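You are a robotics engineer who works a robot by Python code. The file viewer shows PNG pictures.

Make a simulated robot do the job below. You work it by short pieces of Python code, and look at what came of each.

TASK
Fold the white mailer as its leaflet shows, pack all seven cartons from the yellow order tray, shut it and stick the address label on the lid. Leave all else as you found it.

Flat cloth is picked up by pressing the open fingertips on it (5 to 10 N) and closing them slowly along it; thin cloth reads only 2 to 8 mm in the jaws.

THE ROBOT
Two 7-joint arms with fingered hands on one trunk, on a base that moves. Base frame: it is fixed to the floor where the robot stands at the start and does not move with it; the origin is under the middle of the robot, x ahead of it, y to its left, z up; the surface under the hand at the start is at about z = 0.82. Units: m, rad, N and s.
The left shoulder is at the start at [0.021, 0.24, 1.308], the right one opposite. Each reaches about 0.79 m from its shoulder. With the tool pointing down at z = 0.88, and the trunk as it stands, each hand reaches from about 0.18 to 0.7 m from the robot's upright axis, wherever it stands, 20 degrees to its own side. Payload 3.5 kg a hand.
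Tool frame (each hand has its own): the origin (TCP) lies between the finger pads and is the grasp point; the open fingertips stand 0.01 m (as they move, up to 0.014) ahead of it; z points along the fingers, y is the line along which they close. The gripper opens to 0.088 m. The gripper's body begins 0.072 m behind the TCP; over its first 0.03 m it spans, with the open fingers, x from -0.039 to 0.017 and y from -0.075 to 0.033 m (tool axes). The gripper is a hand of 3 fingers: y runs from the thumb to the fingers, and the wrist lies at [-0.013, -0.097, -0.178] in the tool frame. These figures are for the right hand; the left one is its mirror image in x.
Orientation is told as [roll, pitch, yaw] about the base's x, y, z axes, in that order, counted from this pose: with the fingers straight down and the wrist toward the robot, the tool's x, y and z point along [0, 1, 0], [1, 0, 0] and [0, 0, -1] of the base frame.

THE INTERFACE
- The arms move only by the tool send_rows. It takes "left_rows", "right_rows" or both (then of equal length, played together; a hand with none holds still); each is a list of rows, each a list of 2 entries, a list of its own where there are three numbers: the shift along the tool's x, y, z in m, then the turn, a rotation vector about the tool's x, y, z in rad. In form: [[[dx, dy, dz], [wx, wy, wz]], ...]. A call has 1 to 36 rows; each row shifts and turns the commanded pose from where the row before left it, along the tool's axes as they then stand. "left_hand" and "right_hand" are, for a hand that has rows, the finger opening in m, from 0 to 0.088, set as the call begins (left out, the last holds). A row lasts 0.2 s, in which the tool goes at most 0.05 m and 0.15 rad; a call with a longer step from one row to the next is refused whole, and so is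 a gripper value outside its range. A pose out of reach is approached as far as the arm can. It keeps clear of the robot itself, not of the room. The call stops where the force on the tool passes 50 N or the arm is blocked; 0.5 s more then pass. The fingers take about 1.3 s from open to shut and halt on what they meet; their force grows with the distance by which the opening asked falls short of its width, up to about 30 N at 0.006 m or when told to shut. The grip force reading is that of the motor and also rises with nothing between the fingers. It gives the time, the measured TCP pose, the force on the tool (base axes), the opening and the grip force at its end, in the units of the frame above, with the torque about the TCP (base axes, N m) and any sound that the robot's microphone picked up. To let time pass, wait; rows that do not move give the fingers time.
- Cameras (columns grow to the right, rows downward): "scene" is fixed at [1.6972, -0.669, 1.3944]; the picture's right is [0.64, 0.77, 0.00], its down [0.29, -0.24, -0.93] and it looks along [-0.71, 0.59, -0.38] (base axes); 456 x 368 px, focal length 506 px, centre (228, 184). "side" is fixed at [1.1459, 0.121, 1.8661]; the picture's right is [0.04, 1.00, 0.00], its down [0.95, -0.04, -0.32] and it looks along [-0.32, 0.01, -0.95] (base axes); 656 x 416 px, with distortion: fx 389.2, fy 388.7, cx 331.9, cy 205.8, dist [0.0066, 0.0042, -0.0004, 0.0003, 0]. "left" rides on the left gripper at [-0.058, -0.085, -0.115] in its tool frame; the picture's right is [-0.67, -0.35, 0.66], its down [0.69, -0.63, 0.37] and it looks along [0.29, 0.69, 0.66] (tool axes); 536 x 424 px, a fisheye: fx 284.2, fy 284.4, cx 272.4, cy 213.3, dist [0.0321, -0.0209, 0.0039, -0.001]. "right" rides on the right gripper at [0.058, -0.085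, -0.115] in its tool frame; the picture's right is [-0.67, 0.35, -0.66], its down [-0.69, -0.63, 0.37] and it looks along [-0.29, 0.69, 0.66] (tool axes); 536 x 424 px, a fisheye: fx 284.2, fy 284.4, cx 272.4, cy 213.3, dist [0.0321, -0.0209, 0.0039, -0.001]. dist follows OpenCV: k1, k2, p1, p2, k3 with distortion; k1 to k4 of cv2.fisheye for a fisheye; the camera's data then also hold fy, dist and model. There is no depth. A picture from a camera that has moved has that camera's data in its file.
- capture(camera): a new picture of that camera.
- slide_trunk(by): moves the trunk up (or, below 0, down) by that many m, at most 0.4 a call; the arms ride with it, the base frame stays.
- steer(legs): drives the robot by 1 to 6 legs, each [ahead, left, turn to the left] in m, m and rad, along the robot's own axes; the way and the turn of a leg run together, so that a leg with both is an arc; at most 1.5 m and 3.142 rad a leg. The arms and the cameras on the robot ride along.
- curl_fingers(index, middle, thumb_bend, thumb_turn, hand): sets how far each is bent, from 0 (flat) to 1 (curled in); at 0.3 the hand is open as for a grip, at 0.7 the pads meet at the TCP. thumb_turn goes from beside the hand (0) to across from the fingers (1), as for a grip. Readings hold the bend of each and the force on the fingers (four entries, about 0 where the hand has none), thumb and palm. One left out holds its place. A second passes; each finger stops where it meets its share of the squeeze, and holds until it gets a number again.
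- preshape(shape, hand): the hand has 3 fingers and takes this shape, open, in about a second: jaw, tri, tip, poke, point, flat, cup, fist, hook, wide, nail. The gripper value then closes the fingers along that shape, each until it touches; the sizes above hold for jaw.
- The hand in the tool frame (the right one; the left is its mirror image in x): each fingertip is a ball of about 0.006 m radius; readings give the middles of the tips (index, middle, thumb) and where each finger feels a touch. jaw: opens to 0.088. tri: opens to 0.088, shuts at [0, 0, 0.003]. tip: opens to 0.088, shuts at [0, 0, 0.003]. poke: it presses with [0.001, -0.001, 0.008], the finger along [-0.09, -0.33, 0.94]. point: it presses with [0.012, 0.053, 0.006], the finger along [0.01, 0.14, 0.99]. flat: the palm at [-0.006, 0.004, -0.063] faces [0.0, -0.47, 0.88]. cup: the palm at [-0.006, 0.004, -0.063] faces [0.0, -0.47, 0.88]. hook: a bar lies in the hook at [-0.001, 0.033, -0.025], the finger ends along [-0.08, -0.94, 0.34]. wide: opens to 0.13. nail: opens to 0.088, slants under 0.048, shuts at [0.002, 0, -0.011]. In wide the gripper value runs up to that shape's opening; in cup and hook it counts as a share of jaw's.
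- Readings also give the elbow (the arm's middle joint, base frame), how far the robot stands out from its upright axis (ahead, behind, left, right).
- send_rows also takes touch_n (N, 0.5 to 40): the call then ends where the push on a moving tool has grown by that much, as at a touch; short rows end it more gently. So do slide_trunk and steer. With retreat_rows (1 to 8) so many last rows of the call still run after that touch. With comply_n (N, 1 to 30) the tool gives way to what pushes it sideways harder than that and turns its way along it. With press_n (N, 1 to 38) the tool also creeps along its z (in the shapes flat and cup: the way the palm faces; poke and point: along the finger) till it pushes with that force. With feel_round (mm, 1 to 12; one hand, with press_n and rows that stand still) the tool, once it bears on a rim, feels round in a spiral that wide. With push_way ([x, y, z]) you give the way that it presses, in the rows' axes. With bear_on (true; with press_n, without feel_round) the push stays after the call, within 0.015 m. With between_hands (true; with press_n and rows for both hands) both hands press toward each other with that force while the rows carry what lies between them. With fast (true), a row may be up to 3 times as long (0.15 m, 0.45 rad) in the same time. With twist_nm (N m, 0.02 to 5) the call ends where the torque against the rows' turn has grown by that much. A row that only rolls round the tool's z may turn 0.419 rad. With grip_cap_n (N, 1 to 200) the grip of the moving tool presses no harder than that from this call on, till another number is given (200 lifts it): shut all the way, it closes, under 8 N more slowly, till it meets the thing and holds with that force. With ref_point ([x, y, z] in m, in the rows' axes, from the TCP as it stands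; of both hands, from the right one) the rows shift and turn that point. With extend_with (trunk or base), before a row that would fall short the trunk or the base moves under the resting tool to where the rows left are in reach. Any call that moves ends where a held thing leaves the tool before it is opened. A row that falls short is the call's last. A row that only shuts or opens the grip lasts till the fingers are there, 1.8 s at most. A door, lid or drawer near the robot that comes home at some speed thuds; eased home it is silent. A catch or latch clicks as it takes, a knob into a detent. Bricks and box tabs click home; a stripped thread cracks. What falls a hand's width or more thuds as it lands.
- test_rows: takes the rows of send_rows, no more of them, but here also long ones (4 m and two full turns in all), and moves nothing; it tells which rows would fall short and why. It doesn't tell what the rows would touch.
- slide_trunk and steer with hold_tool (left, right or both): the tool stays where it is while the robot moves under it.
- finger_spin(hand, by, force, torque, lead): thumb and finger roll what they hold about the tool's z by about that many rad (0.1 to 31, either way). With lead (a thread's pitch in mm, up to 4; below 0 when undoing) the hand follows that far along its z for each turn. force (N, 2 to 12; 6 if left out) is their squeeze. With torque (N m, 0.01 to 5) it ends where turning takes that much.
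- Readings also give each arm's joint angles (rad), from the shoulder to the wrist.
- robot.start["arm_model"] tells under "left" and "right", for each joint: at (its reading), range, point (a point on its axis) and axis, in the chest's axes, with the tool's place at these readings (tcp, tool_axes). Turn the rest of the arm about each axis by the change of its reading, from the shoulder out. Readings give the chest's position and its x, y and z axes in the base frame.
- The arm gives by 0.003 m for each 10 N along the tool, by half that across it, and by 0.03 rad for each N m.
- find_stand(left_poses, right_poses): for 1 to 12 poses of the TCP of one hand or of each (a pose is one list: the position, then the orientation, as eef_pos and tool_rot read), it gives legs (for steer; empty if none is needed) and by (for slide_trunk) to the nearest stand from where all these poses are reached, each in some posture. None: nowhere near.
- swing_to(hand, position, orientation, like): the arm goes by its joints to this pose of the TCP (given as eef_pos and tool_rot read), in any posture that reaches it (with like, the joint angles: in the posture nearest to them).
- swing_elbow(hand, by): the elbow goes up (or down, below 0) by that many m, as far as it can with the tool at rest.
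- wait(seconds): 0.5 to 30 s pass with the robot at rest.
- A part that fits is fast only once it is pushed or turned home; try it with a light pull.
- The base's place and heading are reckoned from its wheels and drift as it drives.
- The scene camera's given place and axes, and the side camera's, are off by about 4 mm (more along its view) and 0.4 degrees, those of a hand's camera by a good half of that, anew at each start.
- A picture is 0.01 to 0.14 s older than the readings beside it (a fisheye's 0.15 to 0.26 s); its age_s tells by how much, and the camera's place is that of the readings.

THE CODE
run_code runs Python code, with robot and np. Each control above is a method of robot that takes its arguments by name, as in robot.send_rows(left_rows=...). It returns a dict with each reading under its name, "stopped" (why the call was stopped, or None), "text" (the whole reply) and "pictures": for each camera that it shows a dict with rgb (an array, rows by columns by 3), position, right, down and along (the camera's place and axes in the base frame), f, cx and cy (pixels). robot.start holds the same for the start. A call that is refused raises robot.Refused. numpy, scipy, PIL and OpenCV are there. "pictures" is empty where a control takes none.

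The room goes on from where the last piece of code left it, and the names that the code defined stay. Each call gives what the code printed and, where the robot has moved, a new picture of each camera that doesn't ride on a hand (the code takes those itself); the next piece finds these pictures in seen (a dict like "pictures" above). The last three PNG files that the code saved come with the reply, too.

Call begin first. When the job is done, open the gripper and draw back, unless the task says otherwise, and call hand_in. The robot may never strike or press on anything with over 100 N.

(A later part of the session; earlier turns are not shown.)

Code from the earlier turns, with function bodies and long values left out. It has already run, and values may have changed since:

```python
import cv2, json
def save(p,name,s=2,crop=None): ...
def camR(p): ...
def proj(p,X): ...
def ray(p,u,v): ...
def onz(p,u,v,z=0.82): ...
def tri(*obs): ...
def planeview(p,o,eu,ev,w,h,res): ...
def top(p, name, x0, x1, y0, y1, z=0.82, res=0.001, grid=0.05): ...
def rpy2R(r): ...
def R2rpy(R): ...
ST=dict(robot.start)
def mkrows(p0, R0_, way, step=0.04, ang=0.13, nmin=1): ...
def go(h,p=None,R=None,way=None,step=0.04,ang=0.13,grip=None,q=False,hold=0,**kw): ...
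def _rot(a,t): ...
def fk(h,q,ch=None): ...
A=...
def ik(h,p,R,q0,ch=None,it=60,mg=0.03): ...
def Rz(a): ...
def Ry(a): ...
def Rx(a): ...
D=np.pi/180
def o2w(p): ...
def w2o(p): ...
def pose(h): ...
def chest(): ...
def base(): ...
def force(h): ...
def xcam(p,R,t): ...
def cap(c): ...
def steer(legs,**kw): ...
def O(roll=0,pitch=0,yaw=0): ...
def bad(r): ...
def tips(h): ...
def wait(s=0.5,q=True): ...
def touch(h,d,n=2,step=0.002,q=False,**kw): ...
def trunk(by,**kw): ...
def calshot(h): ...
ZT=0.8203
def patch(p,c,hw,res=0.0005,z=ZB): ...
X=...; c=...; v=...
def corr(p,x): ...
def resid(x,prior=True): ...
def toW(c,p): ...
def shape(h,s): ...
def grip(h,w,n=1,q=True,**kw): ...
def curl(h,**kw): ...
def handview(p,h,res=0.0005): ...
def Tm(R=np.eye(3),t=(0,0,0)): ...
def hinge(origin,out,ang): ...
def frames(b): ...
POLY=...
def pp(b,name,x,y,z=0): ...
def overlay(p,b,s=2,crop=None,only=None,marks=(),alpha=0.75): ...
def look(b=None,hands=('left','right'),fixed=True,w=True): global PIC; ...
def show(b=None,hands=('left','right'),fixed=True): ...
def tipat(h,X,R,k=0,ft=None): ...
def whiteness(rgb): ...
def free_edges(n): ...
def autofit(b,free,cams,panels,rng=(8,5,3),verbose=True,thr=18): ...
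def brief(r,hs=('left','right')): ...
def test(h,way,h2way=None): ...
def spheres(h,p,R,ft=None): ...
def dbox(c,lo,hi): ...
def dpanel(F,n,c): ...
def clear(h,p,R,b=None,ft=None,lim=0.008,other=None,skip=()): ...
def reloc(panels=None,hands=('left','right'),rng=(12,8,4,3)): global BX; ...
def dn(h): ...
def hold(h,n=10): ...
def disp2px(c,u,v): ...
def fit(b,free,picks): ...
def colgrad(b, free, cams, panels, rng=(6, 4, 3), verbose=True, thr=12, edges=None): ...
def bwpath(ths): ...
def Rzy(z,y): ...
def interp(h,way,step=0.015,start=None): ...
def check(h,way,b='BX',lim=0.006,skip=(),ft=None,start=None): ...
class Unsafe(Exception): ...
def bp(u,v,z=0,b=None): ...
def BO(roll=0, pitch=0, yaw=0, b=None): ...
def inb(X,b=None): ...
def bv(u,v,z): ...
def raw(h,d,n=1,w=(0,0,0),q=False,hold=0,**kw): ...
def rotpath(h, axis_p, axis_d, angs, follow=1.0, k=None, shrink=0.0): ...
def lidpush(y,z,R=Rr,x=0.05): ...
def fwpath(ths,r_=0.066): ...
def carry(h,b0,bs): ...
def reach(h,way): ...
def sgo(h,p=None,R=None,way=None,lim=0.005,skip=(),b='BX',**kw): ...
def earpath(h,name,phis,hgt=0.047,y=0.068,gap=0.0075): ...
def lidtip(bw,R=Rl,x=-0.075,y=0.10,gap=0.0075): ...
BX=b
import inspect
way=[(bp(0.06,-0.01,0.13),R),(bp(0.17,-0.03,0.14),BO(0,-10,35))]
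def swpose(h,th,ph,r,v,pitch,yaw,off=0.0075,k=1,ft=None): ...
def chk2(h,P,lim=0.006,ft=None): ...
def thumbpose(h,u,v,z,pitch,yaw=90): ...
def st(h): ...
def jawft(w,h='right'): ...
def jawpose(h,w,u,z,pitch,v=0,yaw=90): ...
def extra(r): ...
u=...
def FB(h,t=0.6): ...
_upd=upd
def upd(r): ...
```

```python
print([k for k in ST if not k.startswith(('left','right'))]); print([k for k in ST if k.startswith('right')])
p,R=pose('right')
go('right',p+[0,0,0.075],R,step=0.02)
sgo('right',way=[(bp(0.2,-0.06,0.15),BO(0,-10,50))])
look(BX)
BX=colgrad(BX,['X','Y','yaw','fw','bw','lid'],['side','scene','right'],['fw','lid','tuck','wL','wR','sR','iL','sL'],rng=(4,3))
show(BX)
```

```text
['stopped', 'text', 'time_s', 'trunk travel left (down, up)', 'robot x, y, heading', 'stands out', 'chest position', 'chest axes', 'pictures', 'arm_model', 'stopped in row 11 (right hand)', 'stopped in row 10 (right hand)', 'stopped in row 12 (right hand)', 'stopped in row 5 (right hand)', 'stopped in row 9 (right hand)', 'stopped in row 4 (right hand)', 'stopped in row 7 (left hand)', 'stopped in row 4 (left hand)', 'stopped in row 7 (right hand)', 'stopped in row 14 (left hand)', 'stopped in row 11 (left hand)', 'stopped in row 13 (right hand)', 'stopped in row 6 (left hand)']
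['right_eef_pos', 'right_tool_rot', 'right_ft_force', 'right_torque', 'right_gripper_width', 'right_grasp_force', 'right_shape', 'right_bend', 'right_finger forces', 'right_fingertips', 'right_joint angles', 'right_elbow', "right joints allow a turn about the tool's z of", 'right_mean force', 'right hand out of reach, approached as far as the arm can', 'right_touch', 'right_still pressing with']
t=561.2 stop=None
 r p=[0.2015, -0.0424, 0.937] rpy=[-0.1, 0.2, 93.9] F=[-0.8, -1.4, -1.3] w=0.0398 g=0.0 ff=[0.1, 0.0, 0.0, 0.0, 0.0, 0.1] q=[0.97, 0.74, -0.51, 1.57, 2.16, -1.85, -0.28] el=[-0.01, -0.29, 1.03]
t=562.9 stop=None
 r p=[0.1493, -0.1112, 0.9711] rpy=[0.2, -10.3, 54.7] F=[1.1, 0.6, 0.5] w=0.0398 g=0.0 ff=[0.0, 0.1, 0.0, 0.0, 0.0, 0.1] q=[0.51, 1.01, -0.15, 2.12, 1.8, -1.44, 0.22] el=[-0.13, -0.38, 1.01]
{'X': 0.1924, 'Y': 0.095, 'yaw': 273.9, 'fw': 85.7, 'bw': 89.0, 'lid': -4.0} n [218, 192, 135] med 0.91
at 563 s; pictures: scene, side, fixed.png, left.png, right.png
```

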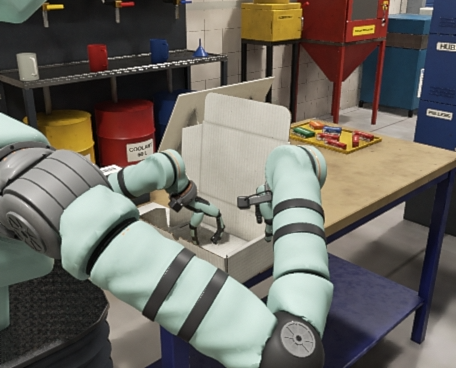

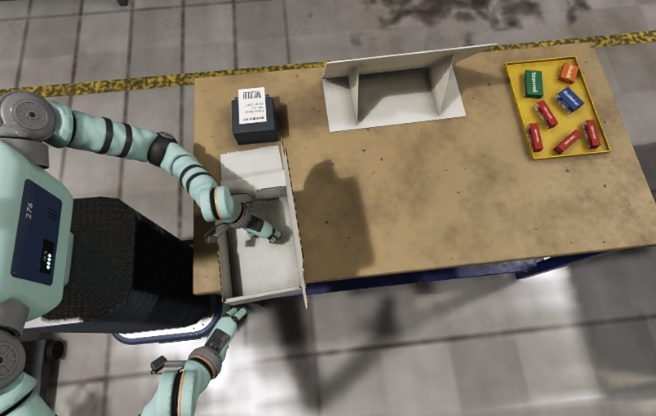

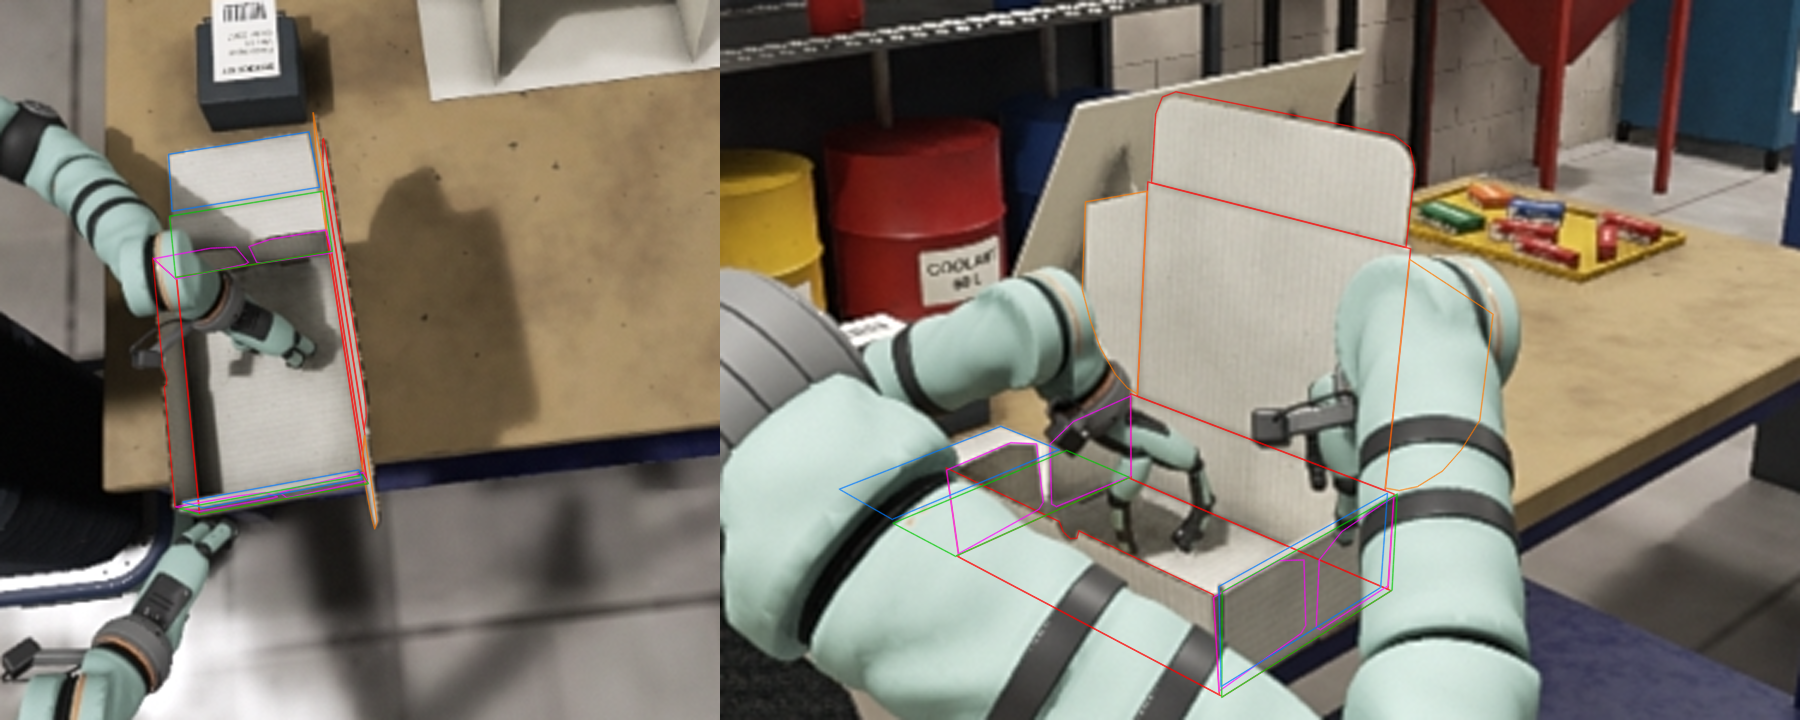

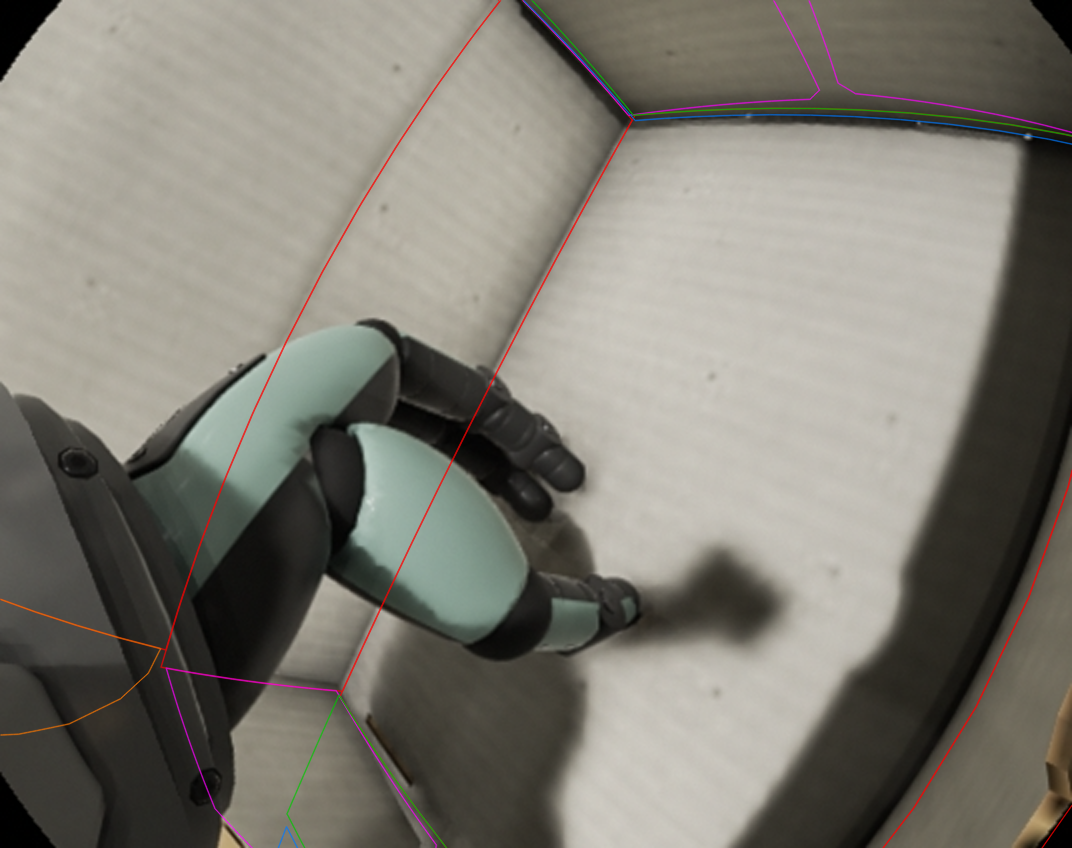

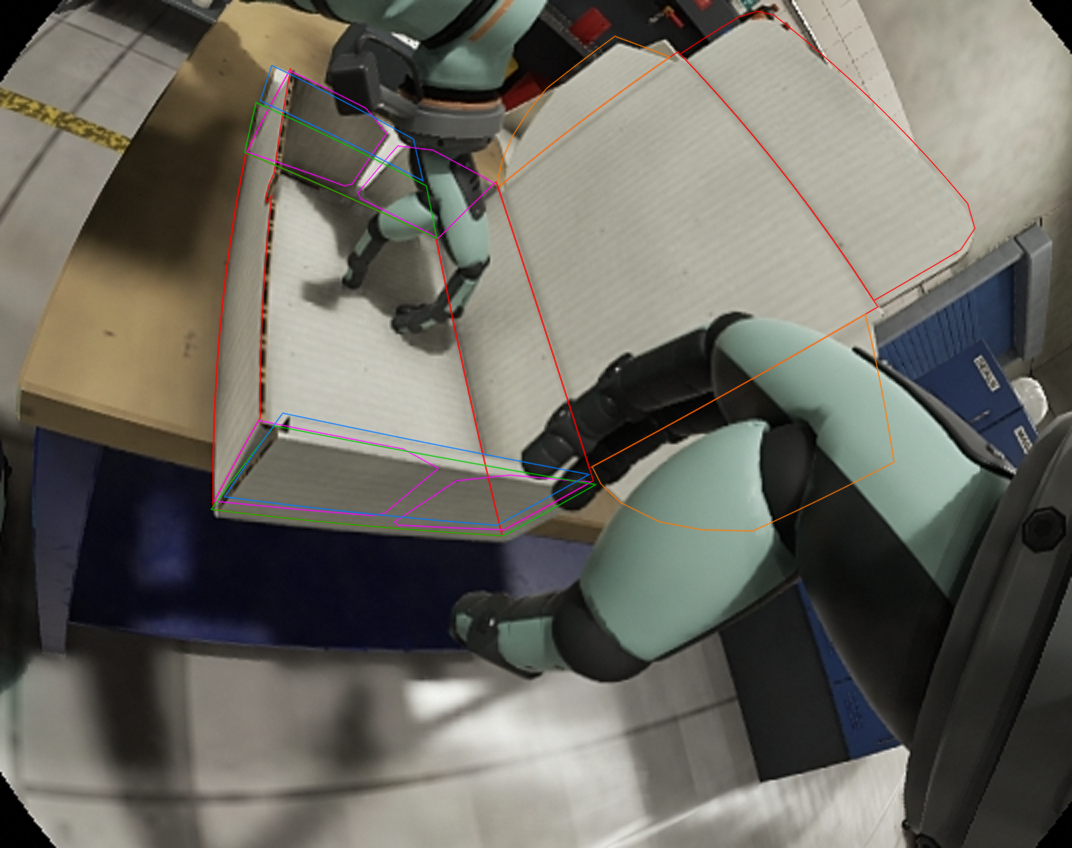

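```python
BX.update(X=0.193,Y=0.0945,yaw=274.2,fw=86,bw=88,lid=-3)
raw('left',[0,0,0.02],n=3,q=True)
p,R=pose('left')
sgo('left',way=[(p+[-0.01,0.02,0.11],R),(np.array([0.05,0.33,1.03]),O(0,-15,-20))])
X=pp(BX,'fw',0,0.05); c=inb(X); print(c)
R=BO(0,0,0); tgt=bp(0.04,c[1],c[2])+R[:,1]*0.001
way=[(bp(0.1,-0.09,0.14),BO(0,-5,20)),(tgt+[0,0,0.06],R),(tgt,R)]
print(check('right',way),reach('right',way))
bs=[(0.185,0.087,280),(0.17,0.087,292),(0.165,0.10,305),(0.165,0.13,315)]
# flap corner path
for X_,Y_,yw in [(0.193,0.0945,274.2)]+bs:
    b=dict(BX,X=X_,Y=Y_,yaw=yw); print([np.round(pp(b,'iL',x,0.08)[:2],3) for x in(-0.087,0.087)],np.round(pp(b,'wL',0.15,0.0705),3))
```

```text
Traceback (most recent call last):
  File "code95", line 4, in <module>
    sgo('left',way=[(p+[-0.01,0.02,0.11],R),(np.array([0.05,0.33,1.03]),O(0,-15,-20))])
    ~~~^^^^^^^^^^^^^^^^^^^^^^^^^^^^^^^^^^^^^^^^^^^^^^^^^^^^^^^^^^^^^^^^^^^^^^^^^^^^^^^^
  File "code58", line 11, in sgo
    if t: raise Unsafe(t)
          ^^^^^^^^^^^^^^^
Unsafe: left hand would fall short: row 2 (row 2: joint 4 at its end (1 is at the shoulder); short by 0.1 m and 0.122 rad; the last pose is in reach with the trunk moved by 0.1 m; with extend_with the robot looks for a place from which the rows are in reach)
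at 564 s; pictures: scene, side
```

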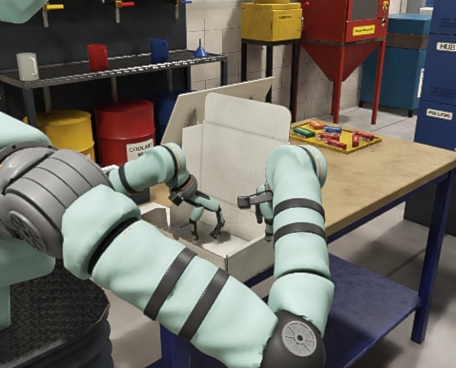

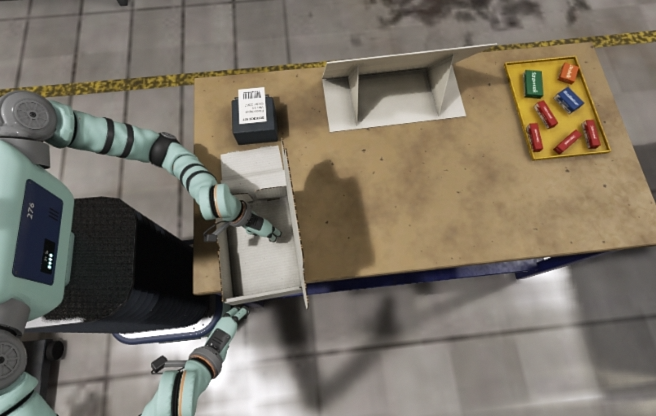

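```python
p,R=pose('left')
sgo('left',way=[(p+[-0.01,0.02,0.11],R),(np.array([0.14,0.3,0.99]),O(0,-10,-20)),(np.array([0.09,0.5,1.0]),O(0,-10,-20))])
X=pp(BX,'fw',0,0.05); c=inb(X); print(c)
R=BO(0,0,0); tgt=bp(0.04,c[1],c[2])+R[:,1]*0.001
way=[(bp(0.1,-0.09,0.14),BO(0,-5,20)),(tgt+[0,0,0.06],R),(tgt,R)]
print(check('right',way),reach('right',way))
bs=[(0.185,0.087,280),(0.17,0.087,292),(0.165,0.10,305),(0.165,0.13,315)]
for X_,Y_,yw in [(0.193,0.0945,274.2)]+bs:
    b=dict(BX,X=X_,Y=Y_,yaw=yw); print([np.round(pp(b,'iL',x,0.08)[:2],3) for x in(-0.087,0.087)],np.round(pp(b,'wL',0.15,0.0705),3),clear('left',*pose('left'),b,lim=0.04))
```

```text
t=567.7 stop=None
 l p=[0.0879, 0.4995, 0.9999] rpy=[-0.7, -10.2, -19.8] F=[-0.0, -0.4, -0.9] w=0.0292 g=0.1 ff=[0.0, 0.0, 0.0, 0.1, 0.0, 0.0] q=[0.21, 0.66, 0.73, 2.26, 1.95, -2.24, 0.64] el=[-0.2, 0.54, 0.93]
[ 0.     -0.0955  0.0514]
{} None
[array([0.084, 0.39 ]), array([0.258, 0.403])] [0.286 0.299 1.049] {}
[array([0.047, 0.37 ]), array([0.218, 0.401])] [0.257 0.3   1.049] {}
[array([-0.024,  0.335]), array([0.137, 0.401])] [0.196 0.31  1.049] {}
[array([-0.08 ,  0.298]), array([0.062, 0.398])] [0.14  0.324 1.049] {}
[array([-0.111,  0.283]), array([0.012, 0.406])] [0.102 0.346 1.049] {}
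at 568 s; pictures: scene, side
```

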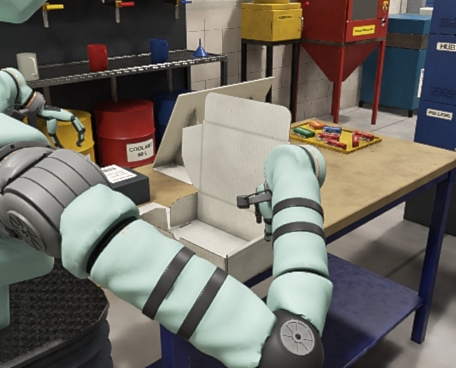

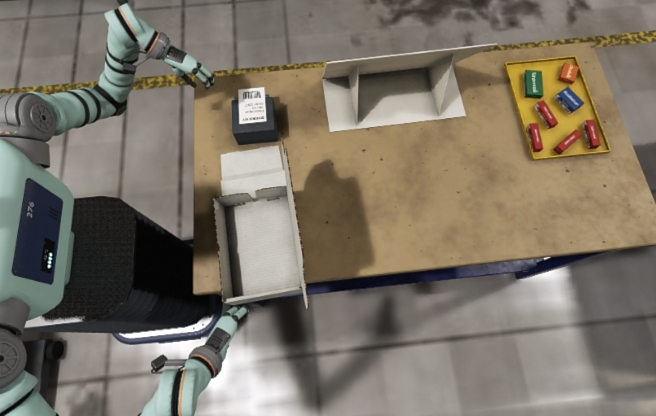

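```python
sgo('right',way=way)
grip('right',0.0,n=6,grip_cap_n=22,q=False); st('right')
b0=dict(BX)
bs=[(0.187,0.084,278),(0.17,0.082,292),(0.165,0.095,305),(0.165,0.128,315)]
W_=carry('right',b0,bs); print(reach('right',W_))
for w_,b_ in zip(W_,bs):
    r=go('right',*w_,step=0.008,ang=0.035)
    if bad(r): break
BX.update(X=b_[0],Y=b_[1],yaw=b_[2])
look(BX,hands=('right',))
```

```text
t=570.9 stop=None
 r p=[0.1041, 0.0481, 0.8723] rpy=[-0.3, 0.2, 4.0] F=[0.5, 0.5, -0.3] w=0.0399 g=0.0 ff=[0.0, 0.0, 0.0, 0.1, 0.0, 0.0] q=[0.89, 0.58, -1.02, 2.23, 1.15, -2.24, 2.12] el=[-0.02, -0.25, 0.98]
t=574.5 stop=None
 r p=[0.1043, 0.0481, 0.872] rpy=[-0.3, 0.2, 4.1] F=[0.4, 0.2, 0.5] w=0.0000 g=21.8 ff=[11.6, 8.2, 0.1, 0.0, 19.8, 0.1] q=[0.89, 0.58, -1.02, 2.23, 1.15, -2.24, 2.12] el=[-0.02, -0.25, 0.98]
  tips [[0.0367, -0.0896, 0.0498], [0.0509, -0.0901, 0.0479], [0.0393, -0.1001, 0.0501]] bend [0.71, 0.71, 0.67, 1.0] ff [11.6, 8.2, 0.1, 0.0, 19.8, 0.1] F [-0.2  0.4  0.5]
None
t=575.5 stop=None
 r p=[0.0996, 0.0304, 0.871] rpy=[-0.5, -0.1, 8.0] F=[-0.8, -0.7, 0.0] w=0.0000 g=22.0 ff=[12.1, 8.2, 0.0, 0.0, 20.1, 0.0] q=[0.86, 0.67, -1.0, 2.29, 1.11, -2.12, 2.0] el=[-0.03, -0.27, 0.98]
t=577.3 stop=None
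 r p=[0.1003, 0.0106, 0.871] rpy=[-0.2, 0.4, 21.8] F=[0.3, -0.0, 0.1] w=0.0000 g=21.6 ff=[12.8, 7.4, 0.1, 0.0, 20.2, 0.0] q=[0.83, 0.83, -0.96, 2.32, 1.06, -1.77, 1.59] el=[-0.04, -0.31, 1.0]
t=579.6 stop=None
 r p=[0.1117, 0.0091, 0.8705] rpy=[-0.3, 0.1, 34.6] F=[0.2, -0.6, -0.3] w=0.0000 g=22.0 ff=[14.9, 5.5, 0.0, 0.0, 20.3, 0.1] q=[0.84, 0.89, -0.93, 2.26, 1.1, -1.51, 1.23] el=[-0.05, -0.33, 1.02]
t=581.2 stop=None
 r p=[0.128, 0.0329, 0.8741] rpy=[-0.5, 0.5, 45.0] F=[-0.0, -7.6, 1.7] w=0.0000 g=22.3 ff=[14.9, 4.6, 0.0, 0.0, 23.4, 0.0] q=[0.92, 0.84, -0.95, 2.14, 1.18, -1.4, 0.98] el=[-0.03, -0.31, 1.02]
at 582 s; pictures: scene, side, fixed.png, right.png
```

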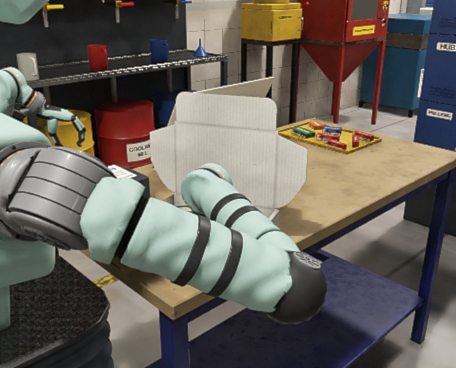

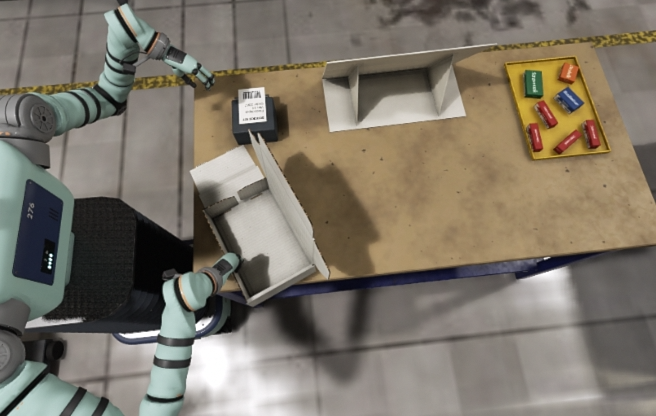

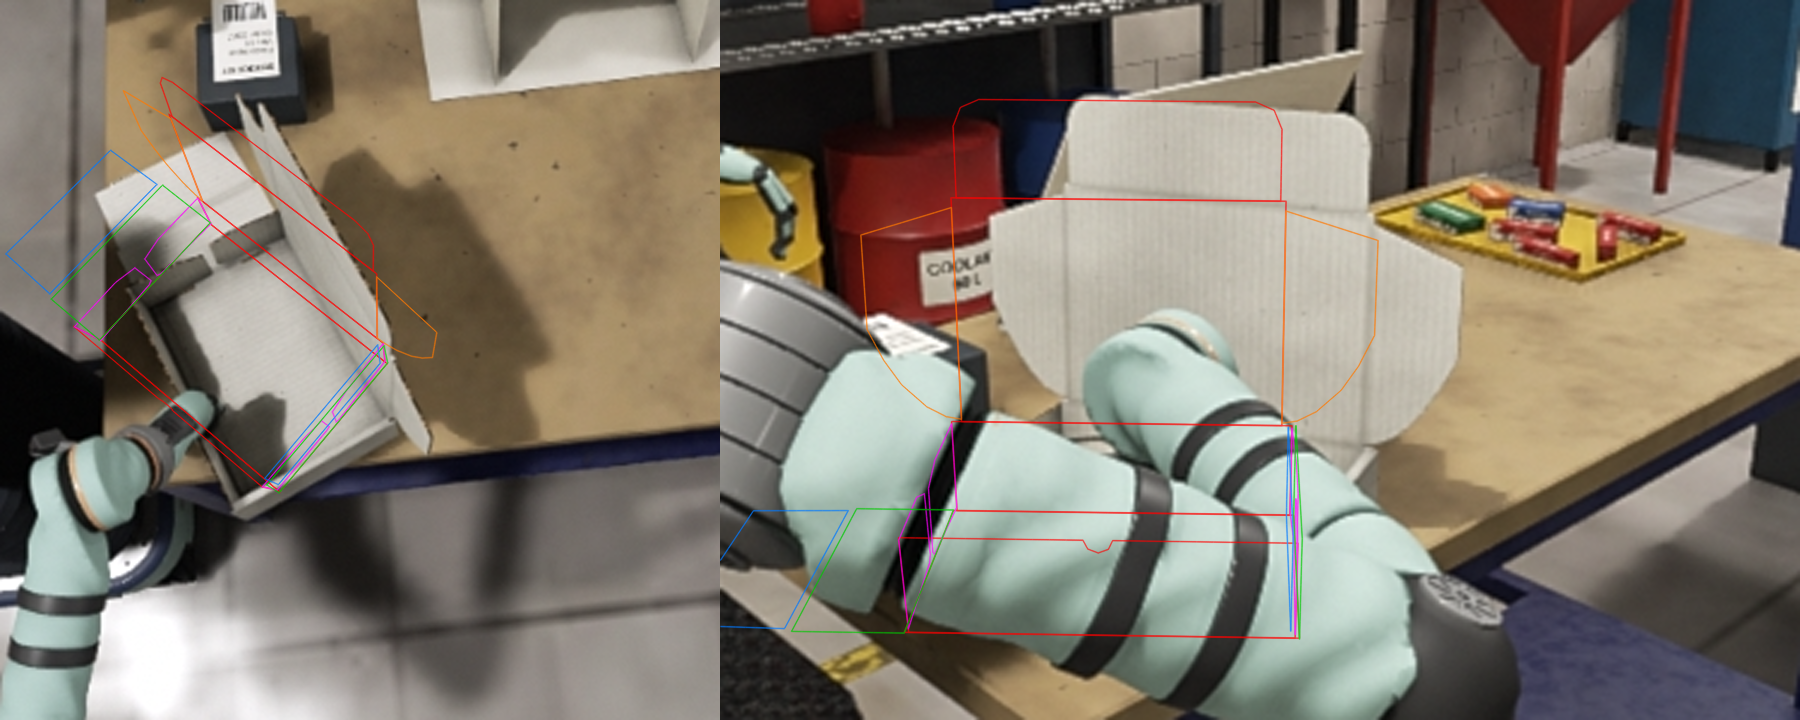

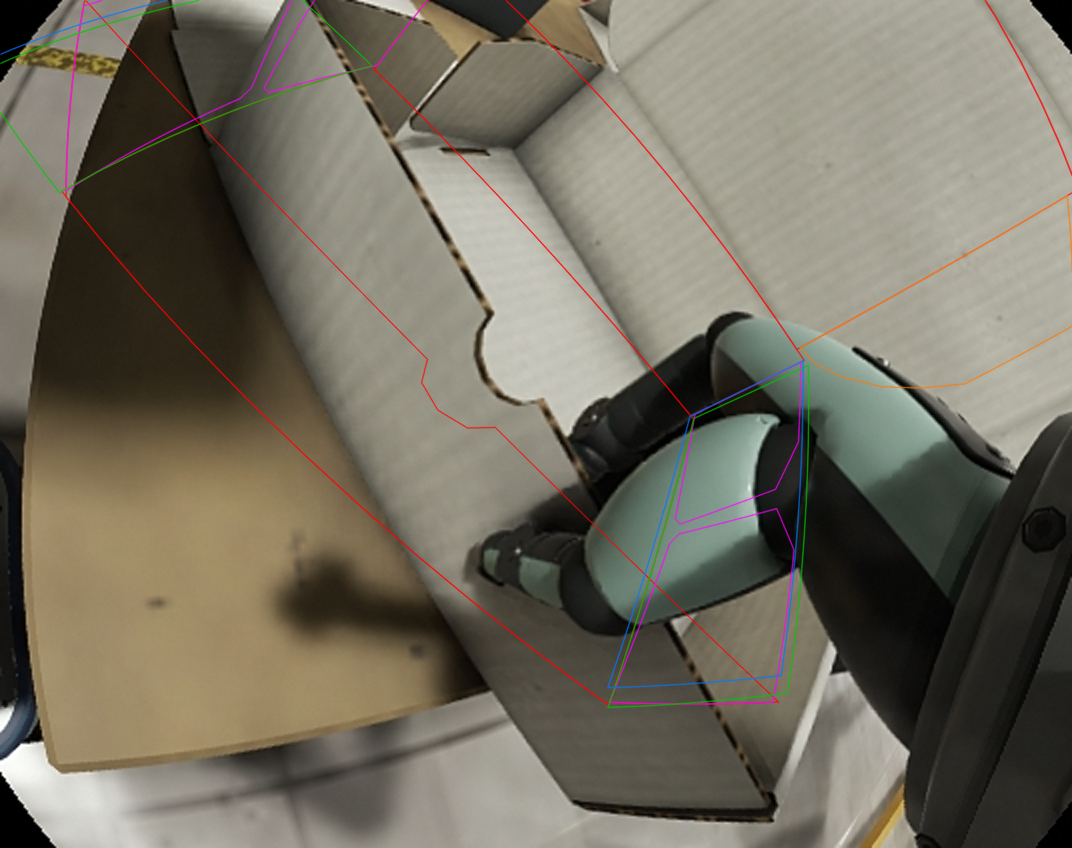

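```python
old=PIC['side']
raw('right',[0,-0.022,0],n=4); st('right')
look(None,hands=('right',))
save(PIC['side'],'a.png',5,(170,70,350,320))
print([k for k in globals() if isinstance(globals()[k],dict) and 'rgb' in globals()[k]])
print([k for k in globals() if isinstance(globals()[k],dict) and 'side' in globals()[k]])
```

```text
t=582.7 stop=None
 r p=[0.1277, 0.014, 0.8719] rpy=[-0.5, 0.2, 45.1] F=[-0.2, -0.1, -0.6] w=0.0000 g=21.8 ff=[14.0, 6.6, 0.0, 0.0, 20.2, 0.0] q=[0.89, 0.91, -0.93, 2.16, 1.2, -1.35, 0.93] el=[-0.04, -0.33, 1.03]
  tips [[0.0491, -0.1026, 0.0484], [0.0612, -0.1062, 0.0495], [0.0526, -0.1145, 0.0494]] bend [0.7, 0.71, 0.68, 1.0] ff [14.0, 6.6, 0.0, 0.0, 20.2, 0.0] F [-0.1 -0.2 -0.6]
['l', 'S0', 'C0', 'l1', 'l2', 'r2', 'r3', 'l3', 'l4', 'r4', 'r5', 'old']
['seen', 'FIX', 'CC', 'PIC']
at 583 s; pictures: scene, side, fixed.png, right.png, a.png
```

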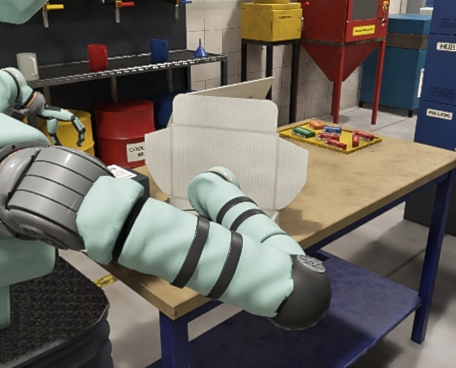

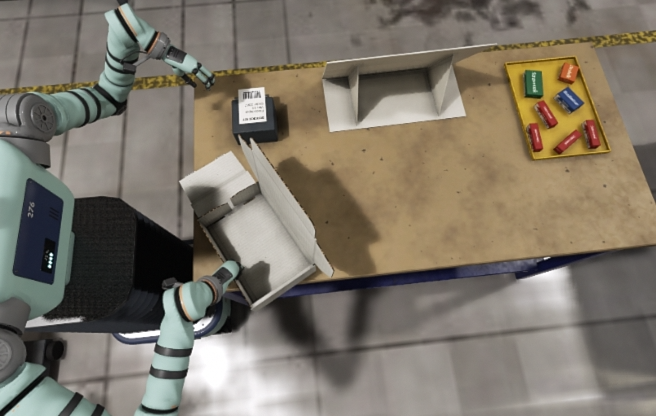

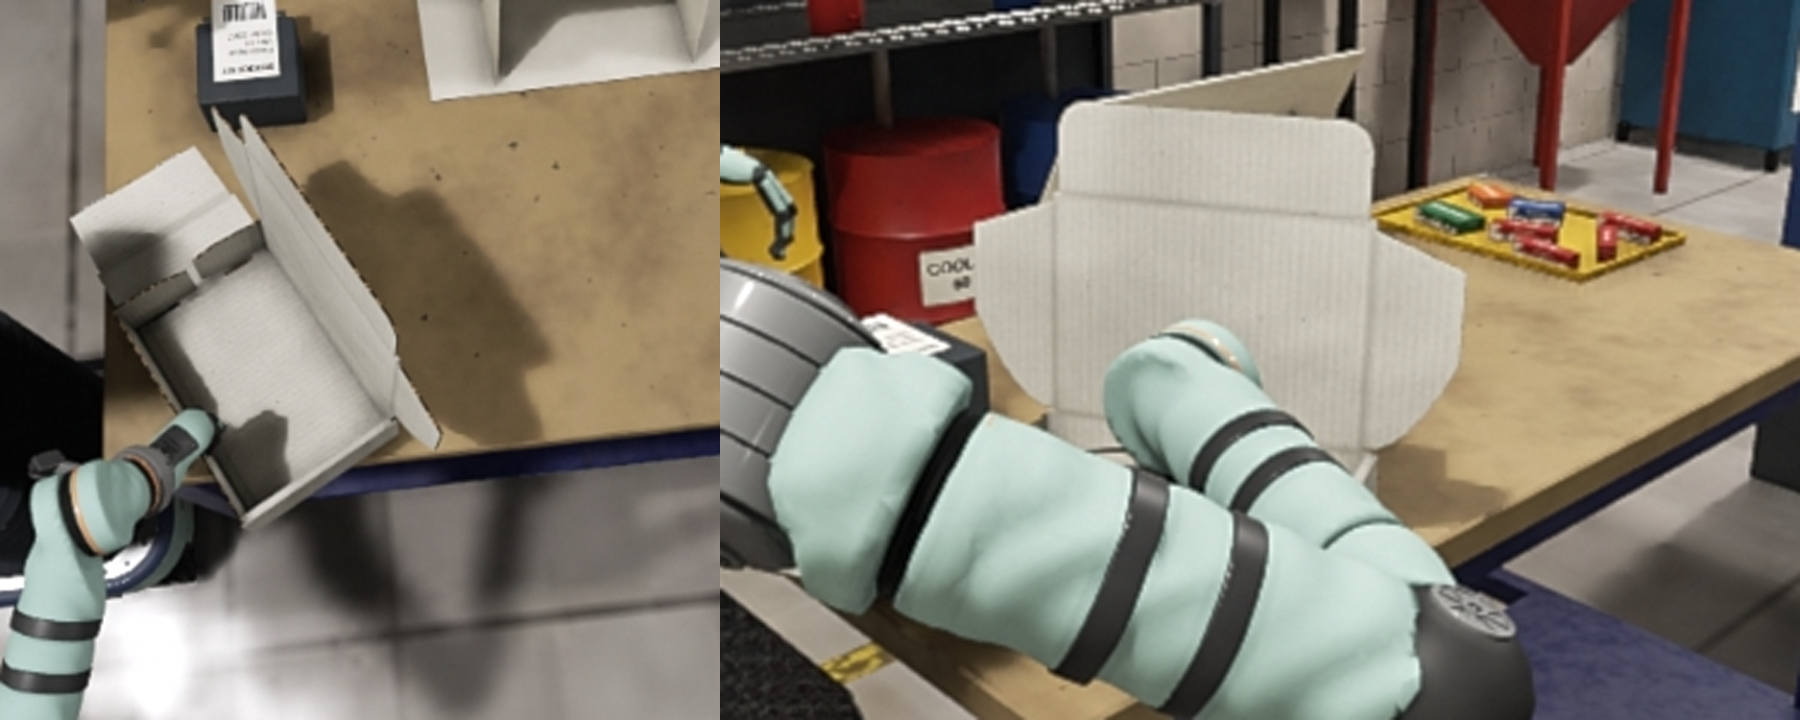

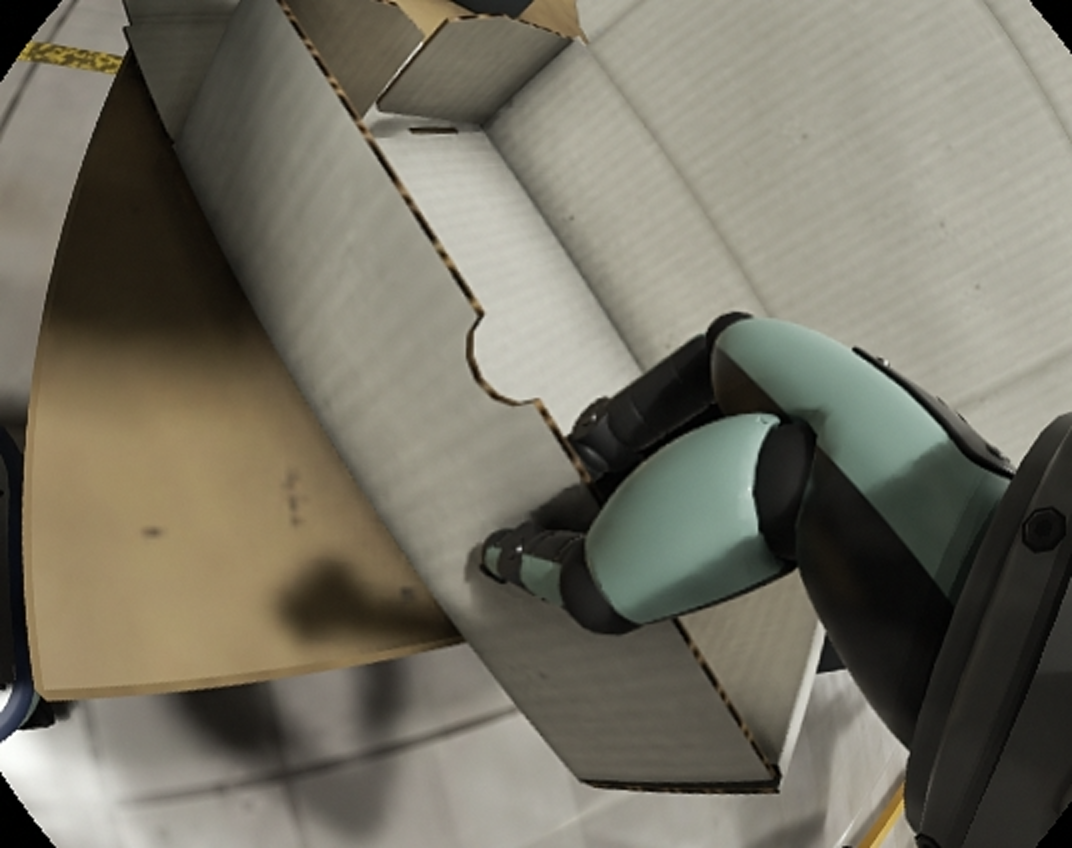

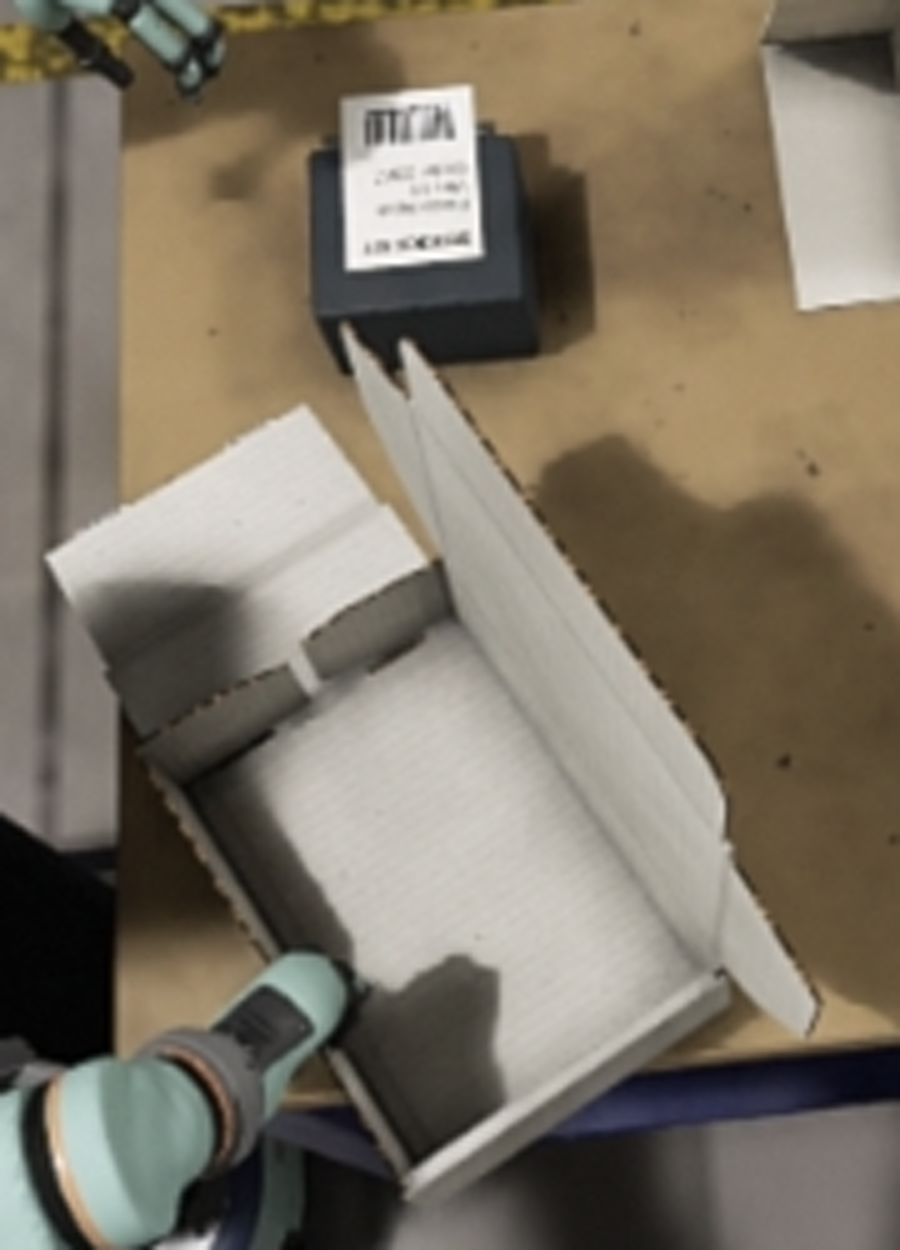

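```python
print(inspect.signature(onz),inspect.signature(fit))
A=onz(PIC['side'],[179.6,181.2],ZT+0.003); B=onz(PIC['side'],[231,150.6],ZT+0.003); print(A,B)
v=(B-A); v/=np.linalg.norm(v); yaw=np.degrees(np.arctan2(v[1],v[0]))-90+360; u=np.array([v[1],-v[0],0]); c=(A+B)/2+u*0.2995
BX.update(X=c[0],Y=c[1],yaw=yaw); print(c,yaw)
BX=autofit(BX,['X','Y','yaw'],['side'],list(POLY),rng=(5,3))
show(BX,hands=('right',))
```

```text
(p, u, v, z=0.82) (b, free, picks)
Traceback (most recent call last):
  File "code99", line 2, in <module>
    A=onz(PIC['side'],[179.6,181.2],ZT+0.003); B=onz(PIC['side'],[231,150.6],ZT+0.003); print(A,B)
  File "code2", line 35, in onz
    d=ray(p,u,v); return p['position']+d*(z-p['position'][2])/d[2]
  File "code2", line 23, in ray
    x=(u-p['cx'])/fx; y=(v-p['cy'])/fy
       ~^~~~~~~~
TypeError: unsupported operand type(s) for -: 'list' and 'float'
at 583 s; pictures: none, as the robot has not moved
```

```python
A=onz(PIC['side'],179.6,181.2,ZT+0.003); B=onz(PIC['side'],231,150.6,ZT+0.003); print(A,B)
v=(B-A); v/=np.linalg.norm(v); yaw=np.degrees(np.arctan2(v[1],v[0]))-90+360; u=np.array([v[1],-v[0],0]); c=(A+B)/2+u*0.2995
BX.update(X=c[0],Y=c[1],yaw=yaw); print(c,yaw)
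BX=autofit(BX,['X','Y','yaw'],['side'],list(POLY),rng=(5,3))
show(BX,hands=('right',))
```

```text
[-0.03048347  0.31247446  0.8233    ] [0.1191352  0.39405142 0.8233    ]
[0.18769707 0.09030868 0.8233    ] 298.6006533229266
{'X': 0.1834, 'Y': 0.0968, 'yaw': 298.5} n [208] med 0.52
at 583 s; pictures: fixed.png, right.png
```

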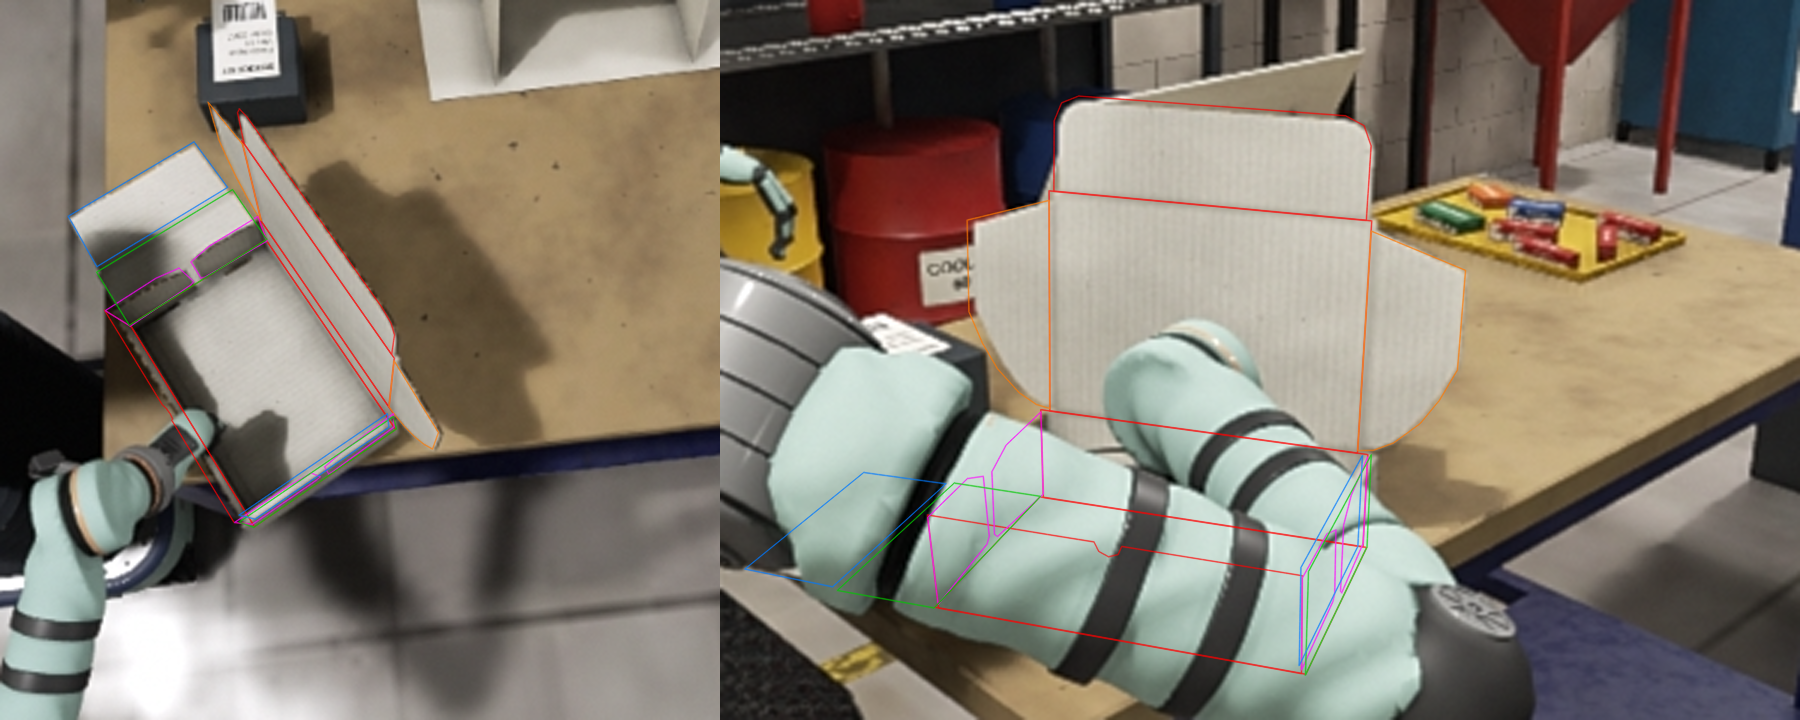

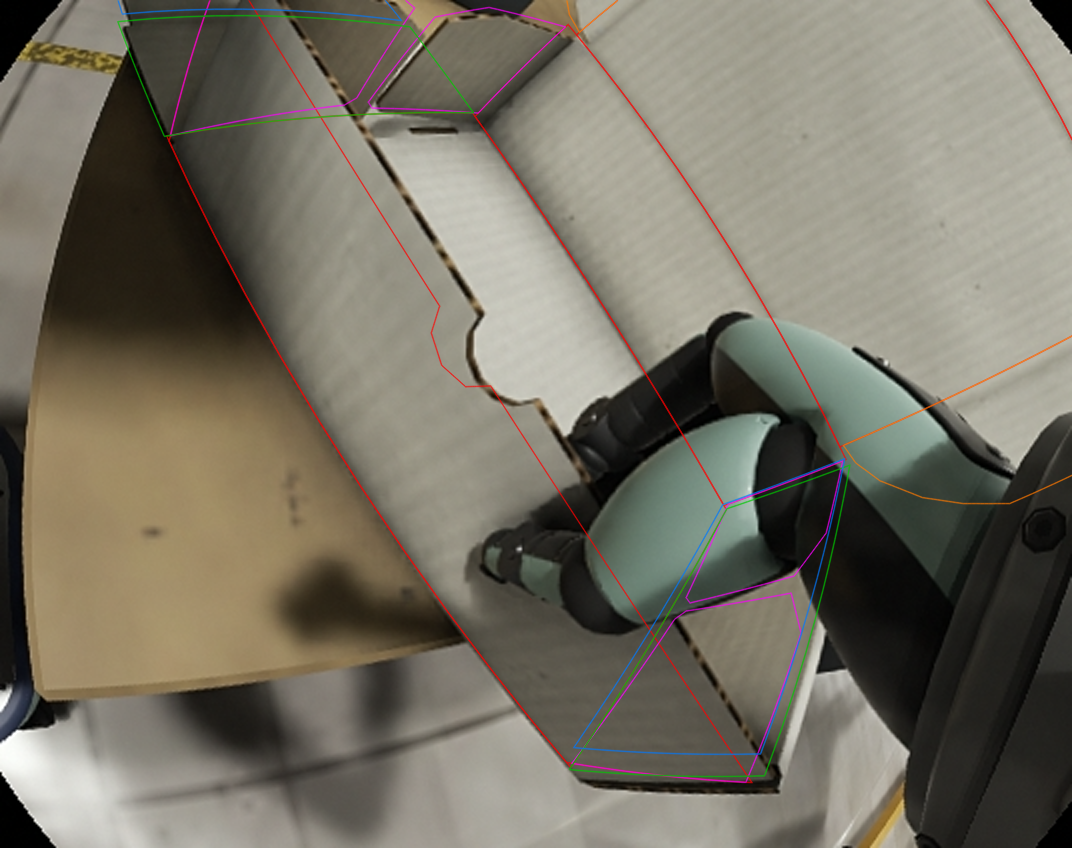

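```python
BX['fw']=90
p,R=pose('right')
w_=[(p+[0,0.004,0],Rz(10*D)@R),(p+[0,0.008,0],Rz(19*D)@R)]
print(reach('right',w_))
go('right',way=w_,step=0.008,ang=0.03,touch_n=6)
def rotabout(b,p,ang,d=(0,0,0)):
    c=np.array([b['X'],b['Y'],0])-[p[0],p[1],0]; c=Rz(ang*D)@c+[p[0],p[1],0]+np.array(d)
    return dict(b,X=c[0],Y=c[1],yaw=b['yaw']+ang)
def boxsearch(b,panels,cam='side',dX=0.02,dyaw=10,verbose=True):
    # coarse search on edge strength
    p=PIC[cam]; I=cv2.GaussianBlur(p['rgb'].astype(np.float32),(0,0),1.0)
    gx=np.stack([cv2.Sobel(I[...,k],cv2.CV_32F,1,0) for k in range(3)],-1); gy=np.stack([cv2.Sobel(I[...,k],cv2.CV_32F,0,1) for k in range(3)],-1)
    F=frames(dict(b,X=0,Y=0,yaw=0)); S=[];T=[]
    for n in panels:
        for a,e in free_edges(n):
            L=np.linalg.norm(e-a); t=(e-a)/L; m=max(1,int(L/0.01))
            for f in (np.arange(m)+0.5)/m: S.append((F[n]@np.r_[a+f*(e-a),0,1])[:3]); T.append(F[n][:3,:2]@t)
    S=np.array(S);T=np.array(T); best=(-1,)
    for yw in b['yaw']+np.arange(-dyaw,dyaw+0.1,1.5):
        Q=Rz(yw*D); S1=S@Q.T; T1=T@Q.T
        c0=np.array([b['X'],b['Y'],0]); q0=proj(p,S1+c0); t=proj(p,S1+c0+T1*1e-3)-q0; t/=np.linalg.norm(t,axis=1)[:,None]+1e-9
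        jx=(proj(p,S1+c0+[0.01,0,0])-q0)/0.01; jy=(proj(p,S1+c0+[0,0.01,0])-q0)/0.01
        for x in np.arange(-dX,dX+1e-6,0.003):
            for y in np.arange(-dX,dX+1e-6,0.003):
                q=np.round(q0+jx*x+jy*y).astype(int); q[:,0]=q[:,0].clip(0,I.shape[1]-1); q[:,1]=q[:,1].clip(0,I.shape[0]-1)
                g=np.linalg.norm(gx[q[:,1],q[:,0]]*t[:,1:2]-gy[q[:,1],q[:,0]]*t[:,0:1],axis=1); s=np.minimum(g,200).mean()
                if s>best[0]: best=(s,b['X']+x,b['Y']+y,yw)
    if verbose: print('search',np.round(best,4))
    return dict(b,X=best[1],Y=best[2],yaw=best[3])
look(None,hands=('right',))
BX=boxsearch(rotabout(BX,p,15,(0,0.008,0)),list(POLY))
BX=autofit(BX,['X','Y','yaw'],['side'],list(POLY),rng=(4,3))
show(BX,hands=('right',))
```

```text
None
  !! heard: click, click
t=586.0 stop=None
 r p=[0.1287, 0.022, 0.8729] rpy=[-0.3, 0.0, 64.2] F=[0.6, 0.1, 0.4] w=0.0000 g=22.0 ff=[15.3, 6.1, 0.0, 0.1, 21.7, 0.0] q=[0.93, 0.92, -0.94, 2.06, 1.43, -1.19, 0.43] el=[-0.03, -0.33, 1.04]
  | heard: click, click
search [1.387050e+02 1.520000e-01 1.174000e-01 3.214592e+02]
{'X': 0.1503, 'Y': 0.1183, 'yaw': 320.8} n [171] med 0.64
at 587 s; pictures: scene, side, fixed.png, right.png
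```

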